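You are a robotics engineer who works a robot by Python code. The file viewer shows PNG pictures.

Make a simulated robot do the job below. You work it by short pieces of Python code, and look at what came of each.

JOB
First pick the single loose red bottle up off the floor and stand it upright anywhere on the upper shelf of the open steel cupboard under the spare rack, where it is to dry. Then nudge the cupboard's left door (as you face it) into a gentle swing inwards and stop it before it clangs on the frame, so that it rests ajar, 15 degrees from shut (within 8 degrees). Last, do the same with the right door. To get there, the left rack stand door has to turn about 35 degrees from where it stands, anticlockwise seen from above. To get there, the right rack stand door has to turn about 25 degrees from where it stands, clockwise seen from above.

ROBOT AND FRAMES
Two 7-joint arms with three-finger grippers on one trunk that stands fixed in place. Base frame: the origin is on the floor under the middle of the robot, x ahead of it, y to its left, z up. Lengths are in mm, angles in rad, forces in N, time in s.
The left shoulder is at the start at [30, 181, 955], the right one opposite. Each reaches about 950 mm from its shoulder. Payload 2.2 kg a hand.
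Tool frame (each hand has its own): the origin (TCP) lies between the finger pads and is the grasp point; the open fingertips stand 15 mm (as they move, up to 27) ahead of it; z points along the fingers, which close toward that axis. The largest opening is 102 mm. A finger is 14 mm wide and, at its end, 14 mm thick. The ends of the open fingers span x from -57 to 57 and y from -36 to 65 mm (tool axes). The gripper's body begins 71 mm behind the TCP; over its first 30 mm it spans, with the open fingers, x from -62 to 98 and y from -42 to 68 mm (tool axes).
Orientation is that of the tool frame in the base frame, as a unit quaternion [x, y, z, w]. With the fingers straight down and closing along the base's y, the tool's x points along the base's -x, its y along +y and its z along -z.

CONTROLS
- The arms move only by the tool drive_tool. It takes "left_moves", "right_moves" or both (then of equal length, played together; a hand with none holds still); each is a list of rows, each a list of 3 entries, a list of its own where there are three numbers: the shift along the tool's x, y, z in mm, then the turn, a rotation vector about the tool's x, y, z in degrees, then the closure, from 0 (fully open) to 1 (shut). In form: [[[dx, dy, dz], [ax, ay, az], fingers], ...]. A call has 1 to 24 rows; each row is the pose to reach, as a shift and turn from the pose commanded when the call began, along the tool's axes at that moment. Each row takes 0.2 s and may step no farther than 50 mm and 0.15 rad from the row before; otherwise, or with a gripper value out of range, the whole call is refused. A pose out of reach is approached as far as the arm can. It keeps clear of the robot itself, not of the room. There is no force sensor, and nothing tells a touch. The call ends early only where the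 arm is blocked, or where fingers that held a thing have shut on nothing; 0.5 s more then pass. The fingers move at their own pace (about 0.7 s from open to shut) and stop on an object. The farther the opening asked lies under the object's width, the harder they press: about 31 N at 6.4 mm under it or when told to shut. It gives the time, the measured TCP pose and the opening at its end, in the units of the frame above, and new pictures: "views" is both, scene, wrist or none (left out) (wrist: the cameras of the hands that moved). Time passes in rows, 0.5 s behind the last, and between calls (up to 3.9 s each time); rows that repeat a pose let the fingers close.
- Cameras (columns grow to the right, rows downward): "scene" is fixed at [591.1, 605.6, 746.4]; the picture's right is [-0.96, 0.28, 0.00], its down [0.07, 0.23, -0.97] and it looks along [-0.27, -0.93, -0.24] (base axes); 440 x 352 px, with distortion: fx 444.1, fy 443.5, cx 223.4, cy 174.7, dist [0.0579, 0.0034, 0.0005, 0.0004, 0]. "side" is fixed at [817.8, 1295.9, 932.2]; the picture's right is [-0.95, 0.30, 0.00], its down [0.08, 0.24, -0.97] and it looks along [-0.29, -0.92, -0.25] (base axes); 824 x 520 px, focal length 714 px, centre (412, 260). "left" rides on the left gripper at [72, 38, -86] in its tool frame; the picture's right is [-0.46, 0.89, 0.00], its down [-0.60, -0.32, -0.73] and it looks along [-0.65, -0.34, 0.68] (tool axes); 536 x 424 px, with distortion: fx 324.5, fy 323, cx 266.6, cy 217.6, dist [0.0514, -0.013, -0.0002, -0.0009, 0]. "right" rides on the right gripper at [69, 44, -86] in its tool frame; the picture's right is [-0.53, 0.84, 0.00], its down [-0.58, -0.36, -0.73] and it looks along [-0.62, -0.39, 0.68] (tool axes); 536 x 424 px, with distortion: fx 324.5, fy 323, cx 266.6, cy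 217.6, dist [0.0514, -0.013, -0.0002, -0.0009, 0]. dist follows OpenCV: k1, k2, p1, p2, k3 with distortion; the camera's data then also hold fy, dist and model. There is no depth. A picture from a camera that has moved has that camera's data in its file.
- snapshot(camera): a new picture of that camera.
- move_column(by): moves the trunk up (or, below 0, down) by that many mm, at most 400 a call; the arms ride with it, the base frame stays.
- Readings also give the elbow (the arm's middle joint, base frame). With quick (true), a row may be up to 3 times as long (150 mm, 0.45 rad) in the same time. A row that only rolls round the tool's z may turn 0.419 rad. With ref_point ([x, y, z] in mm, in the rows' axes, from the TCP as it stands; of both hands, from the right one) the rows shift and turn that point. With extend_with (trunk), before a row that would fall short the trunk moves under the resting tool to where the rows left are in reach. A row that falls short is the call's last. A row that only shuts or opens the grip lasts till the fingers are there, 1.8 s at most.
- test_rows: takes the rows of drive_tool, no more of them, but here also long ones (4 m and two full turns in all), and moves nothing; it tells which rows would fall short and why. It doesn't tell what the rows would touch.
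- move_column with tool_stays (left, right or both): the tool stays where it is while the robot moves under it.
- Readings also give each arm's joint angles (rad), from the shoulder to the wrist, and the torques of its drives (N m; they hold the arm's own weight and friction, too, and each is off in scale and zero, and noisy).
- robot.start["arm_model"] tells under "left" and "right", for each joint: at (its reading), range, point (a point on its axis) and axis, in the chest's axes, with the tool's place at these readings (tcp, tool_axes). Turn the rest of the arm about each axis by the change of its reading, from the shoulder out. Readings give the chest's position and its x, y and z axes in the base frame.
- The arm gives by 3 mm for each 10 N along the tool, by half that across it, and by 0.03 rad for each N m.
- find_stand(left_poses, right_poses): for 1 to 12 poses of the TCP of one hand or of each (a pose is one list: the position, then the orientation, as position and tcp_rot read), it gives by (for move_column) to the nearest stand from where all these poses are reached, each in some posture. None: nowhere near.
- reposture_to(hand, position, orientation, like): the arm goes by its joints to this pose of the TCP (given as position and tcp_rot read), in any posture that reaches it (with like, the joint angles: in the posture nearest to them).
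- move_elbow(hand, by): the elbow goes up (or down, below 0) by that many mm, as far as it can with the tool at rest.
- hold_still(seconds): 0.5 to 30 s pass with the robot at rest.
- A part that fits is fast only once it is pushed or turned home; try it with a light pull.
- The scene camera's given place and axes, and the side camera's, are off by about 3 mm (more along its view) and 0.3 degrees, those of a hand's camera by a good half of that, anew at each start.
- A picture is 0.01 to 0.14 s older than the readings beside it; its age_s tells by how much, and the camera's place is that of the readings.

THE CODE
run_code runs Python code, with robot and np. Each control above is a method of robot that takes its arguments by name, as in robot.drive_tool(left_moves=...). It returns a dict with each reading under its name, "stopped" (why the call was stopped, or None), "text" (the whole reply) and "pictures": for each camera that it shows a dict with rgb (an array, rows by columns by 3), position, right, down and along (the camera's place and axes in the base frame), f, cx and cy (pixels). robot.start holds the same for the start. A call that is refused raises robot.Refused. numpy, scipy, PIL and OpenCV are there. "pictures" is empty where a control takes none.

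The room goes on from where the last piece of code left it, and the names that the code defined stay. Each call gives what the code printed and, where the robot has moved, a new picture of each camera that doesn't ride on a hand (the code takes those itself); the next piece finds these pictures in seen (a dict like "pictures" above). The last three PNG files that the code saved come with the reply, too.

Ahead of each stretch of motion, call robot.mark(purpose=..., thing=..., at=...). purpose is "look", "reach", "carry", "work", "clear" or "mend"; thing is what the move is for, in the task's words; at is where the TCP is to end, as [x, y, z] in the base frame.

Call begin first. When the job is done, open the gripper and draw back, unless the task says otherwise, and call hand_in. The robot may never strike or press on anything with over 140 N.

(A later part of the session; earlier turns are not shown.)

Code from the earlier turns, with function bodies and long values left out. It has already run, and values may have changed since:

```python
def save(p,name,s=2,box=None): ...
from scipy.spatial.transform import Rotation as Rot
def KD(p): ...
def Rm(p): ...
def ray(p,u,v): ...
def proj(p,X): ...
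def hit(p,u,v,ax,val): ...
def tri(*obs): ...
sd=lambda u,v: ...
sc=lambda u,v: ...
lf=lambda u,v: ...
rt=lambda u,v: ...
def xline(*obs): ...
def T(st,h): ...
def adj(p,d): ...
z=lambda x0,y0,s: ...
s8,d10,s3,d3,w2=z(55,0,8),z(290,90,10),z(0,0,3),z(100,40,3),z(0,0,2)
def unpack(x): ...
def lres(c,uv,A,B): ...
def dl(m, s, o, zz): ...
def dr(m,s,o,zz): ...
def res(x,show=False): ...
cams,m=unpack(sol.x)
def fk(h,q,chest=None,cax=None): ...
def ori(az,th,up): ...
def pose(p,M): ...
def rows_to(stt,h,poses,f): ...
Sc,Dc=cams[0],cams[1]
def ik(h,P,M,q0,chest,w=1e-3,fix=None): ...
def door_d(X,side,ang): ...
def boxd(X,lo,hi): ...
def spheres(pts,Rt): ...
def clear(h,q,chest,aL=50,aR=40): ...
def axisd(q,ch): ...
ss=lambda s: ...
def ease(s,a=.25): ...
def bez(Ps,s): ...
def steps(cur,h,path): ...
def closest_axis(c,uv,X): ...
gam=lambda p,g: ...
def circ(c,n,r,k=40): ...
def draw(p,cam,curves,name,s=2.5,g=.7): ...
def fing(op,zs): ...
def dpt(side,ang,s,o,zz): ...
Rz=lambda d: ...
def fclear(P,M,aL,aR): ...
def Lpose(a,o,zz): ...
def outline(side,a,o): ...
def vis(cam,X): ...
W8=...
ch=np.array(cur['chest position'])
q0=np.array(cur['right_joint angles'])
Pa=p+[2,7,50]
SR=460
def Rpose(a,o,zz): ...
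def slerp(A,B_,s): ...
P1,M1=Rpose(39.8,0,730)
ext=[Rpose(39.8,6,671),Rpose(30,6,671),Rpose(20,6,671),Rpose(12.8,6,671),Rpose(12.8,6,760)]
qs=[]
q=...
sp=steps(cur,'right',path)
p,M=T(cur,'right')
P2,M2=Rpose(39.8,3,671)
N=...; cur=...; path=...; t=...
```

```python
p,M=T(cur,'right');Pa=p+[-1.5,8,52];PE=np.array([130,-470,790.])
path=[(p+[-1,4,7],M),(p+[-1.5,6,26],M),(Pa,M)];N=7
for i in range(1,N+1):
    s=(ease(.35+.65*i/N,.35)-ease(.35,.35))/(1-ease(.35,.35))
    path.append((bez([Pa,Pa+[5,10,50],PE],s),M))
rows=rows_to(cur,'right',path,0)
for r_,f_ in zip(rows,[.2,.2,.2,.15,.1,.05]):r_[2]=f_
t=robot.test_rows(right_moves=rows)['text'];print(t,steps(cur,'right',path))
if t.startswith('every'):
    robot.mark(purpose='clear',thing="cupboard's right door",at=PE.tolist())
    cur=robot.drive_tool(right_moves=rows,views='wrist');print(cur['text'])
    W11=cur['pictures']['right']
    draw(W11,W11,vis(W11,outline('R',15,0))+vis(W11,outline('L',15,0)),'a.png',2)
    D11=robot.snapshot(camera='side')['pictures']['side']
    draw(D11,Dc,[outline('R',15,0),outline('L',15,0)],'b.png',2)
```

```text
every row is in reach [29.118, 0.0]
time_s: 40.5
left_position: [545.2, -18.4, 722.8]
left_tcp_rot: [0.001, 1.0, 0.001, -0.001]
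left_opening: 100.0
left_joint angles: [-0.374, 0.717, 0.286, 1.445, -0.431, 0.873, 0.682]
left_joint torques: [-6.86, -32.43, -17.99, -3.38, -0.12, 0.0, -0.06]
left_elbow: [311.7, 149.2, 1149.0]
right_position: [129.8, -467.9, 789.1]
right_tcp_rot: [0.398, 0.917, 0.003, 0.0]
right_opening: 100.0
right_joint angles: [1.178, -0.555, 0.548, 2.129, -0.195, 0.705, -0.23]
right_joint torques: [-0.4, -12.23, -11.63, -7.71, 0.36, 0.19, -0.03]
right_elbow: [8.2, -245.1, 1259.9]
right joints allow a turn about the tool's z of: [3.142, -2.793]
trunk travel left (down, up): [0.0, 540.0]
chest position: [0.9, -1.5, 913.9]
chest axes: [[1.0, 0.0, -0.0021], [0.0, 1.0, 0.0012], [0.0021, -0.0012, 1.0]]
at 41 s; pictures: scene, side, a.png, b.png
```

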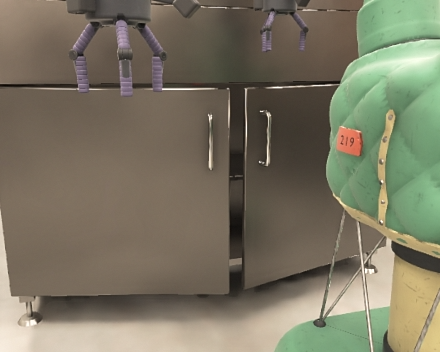

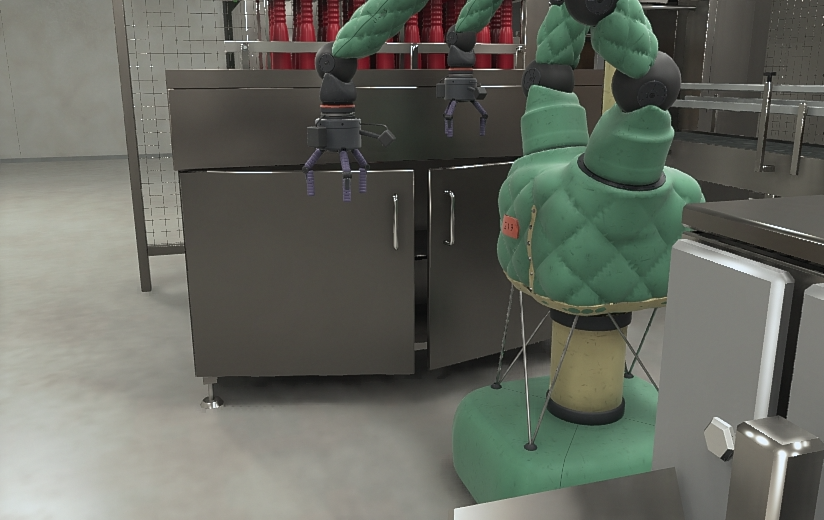

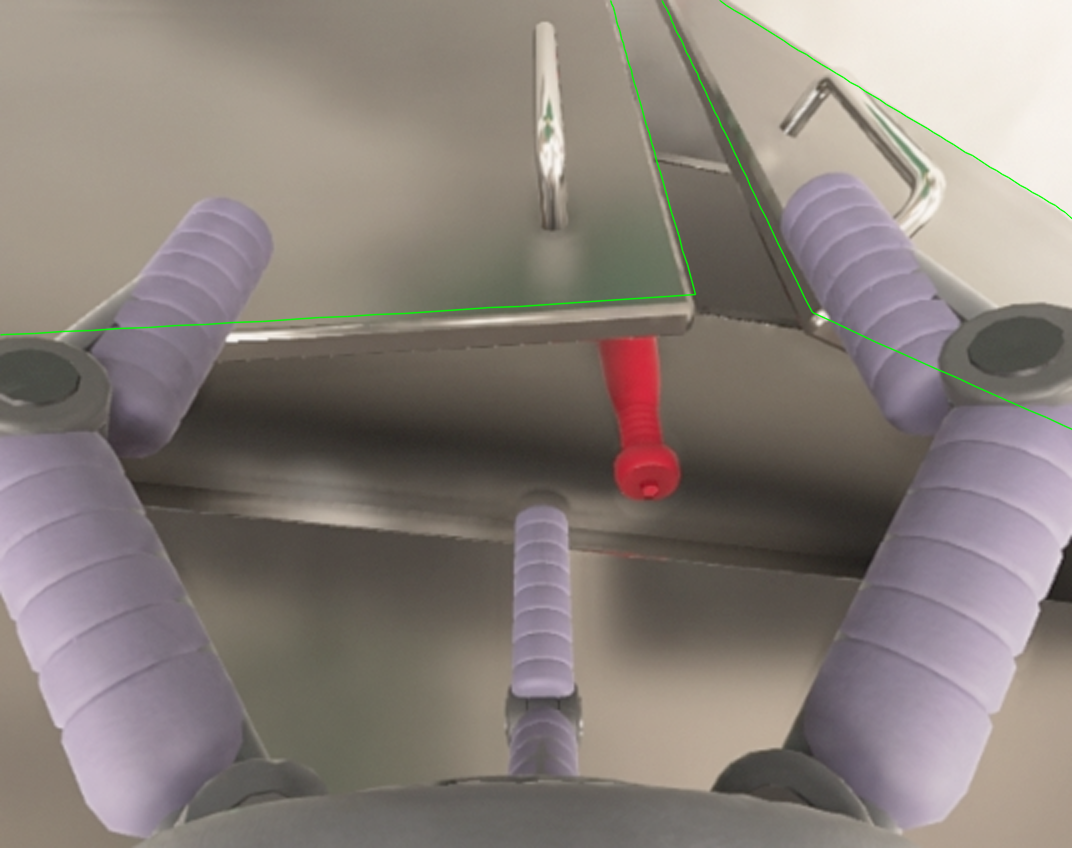

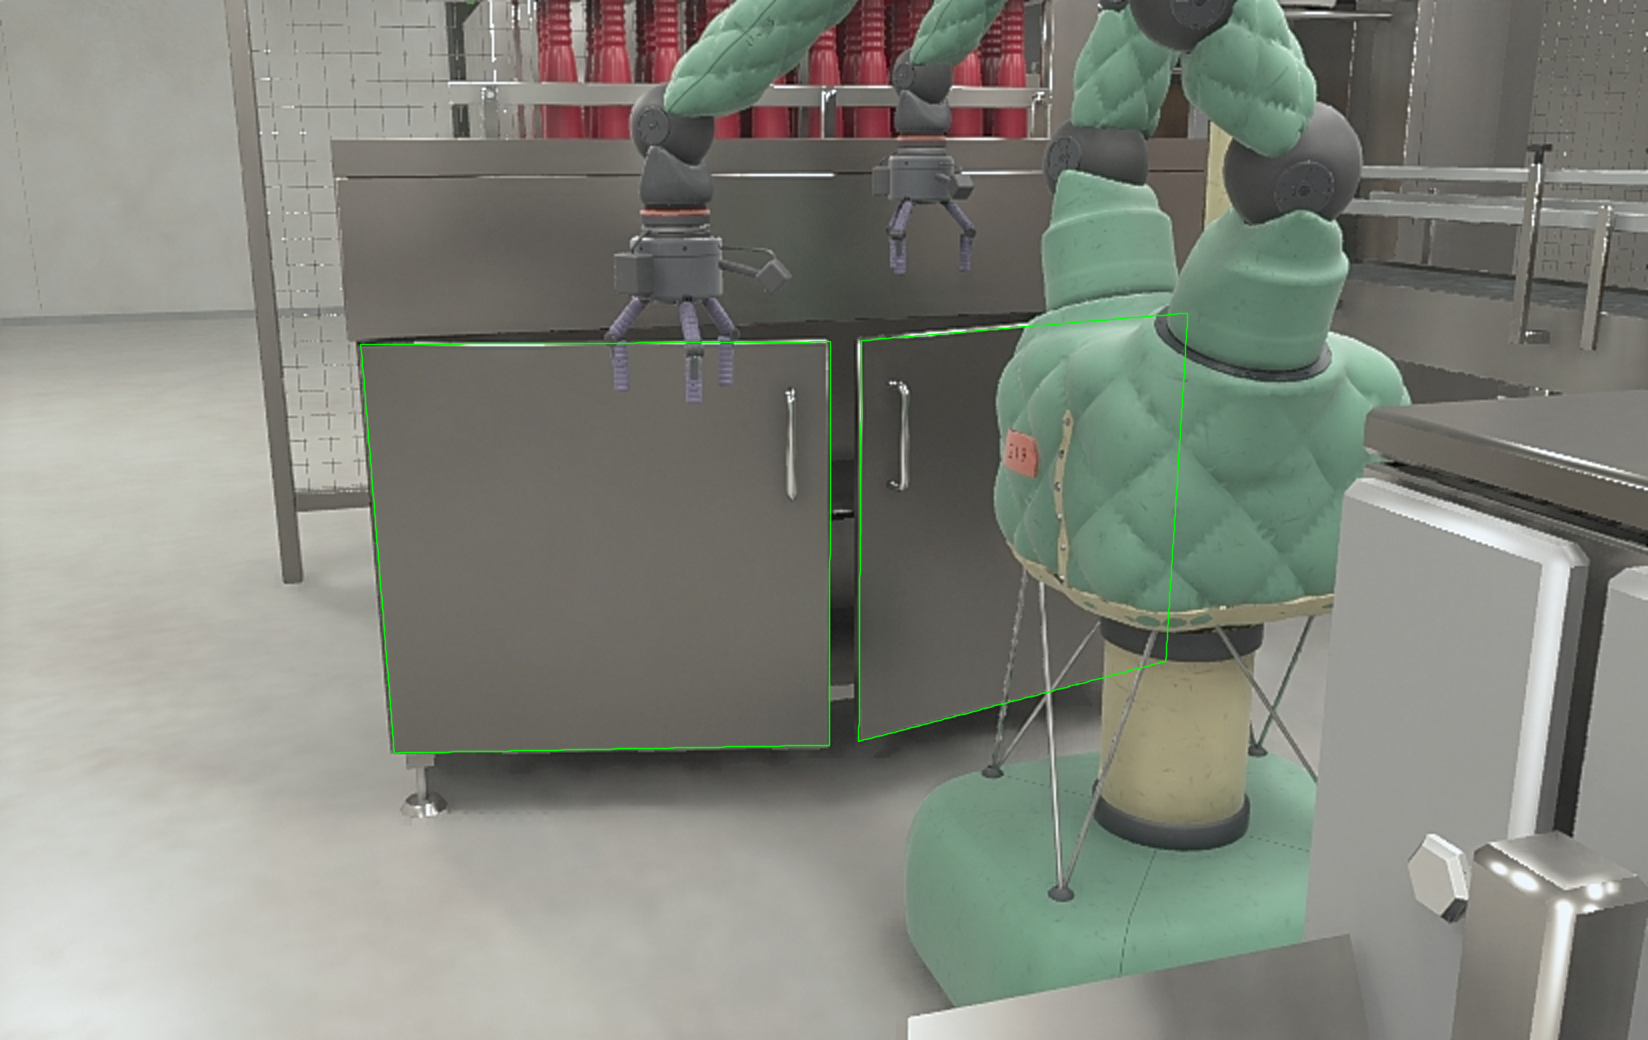

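Request:
hand_in()

```text
Handed in.
```

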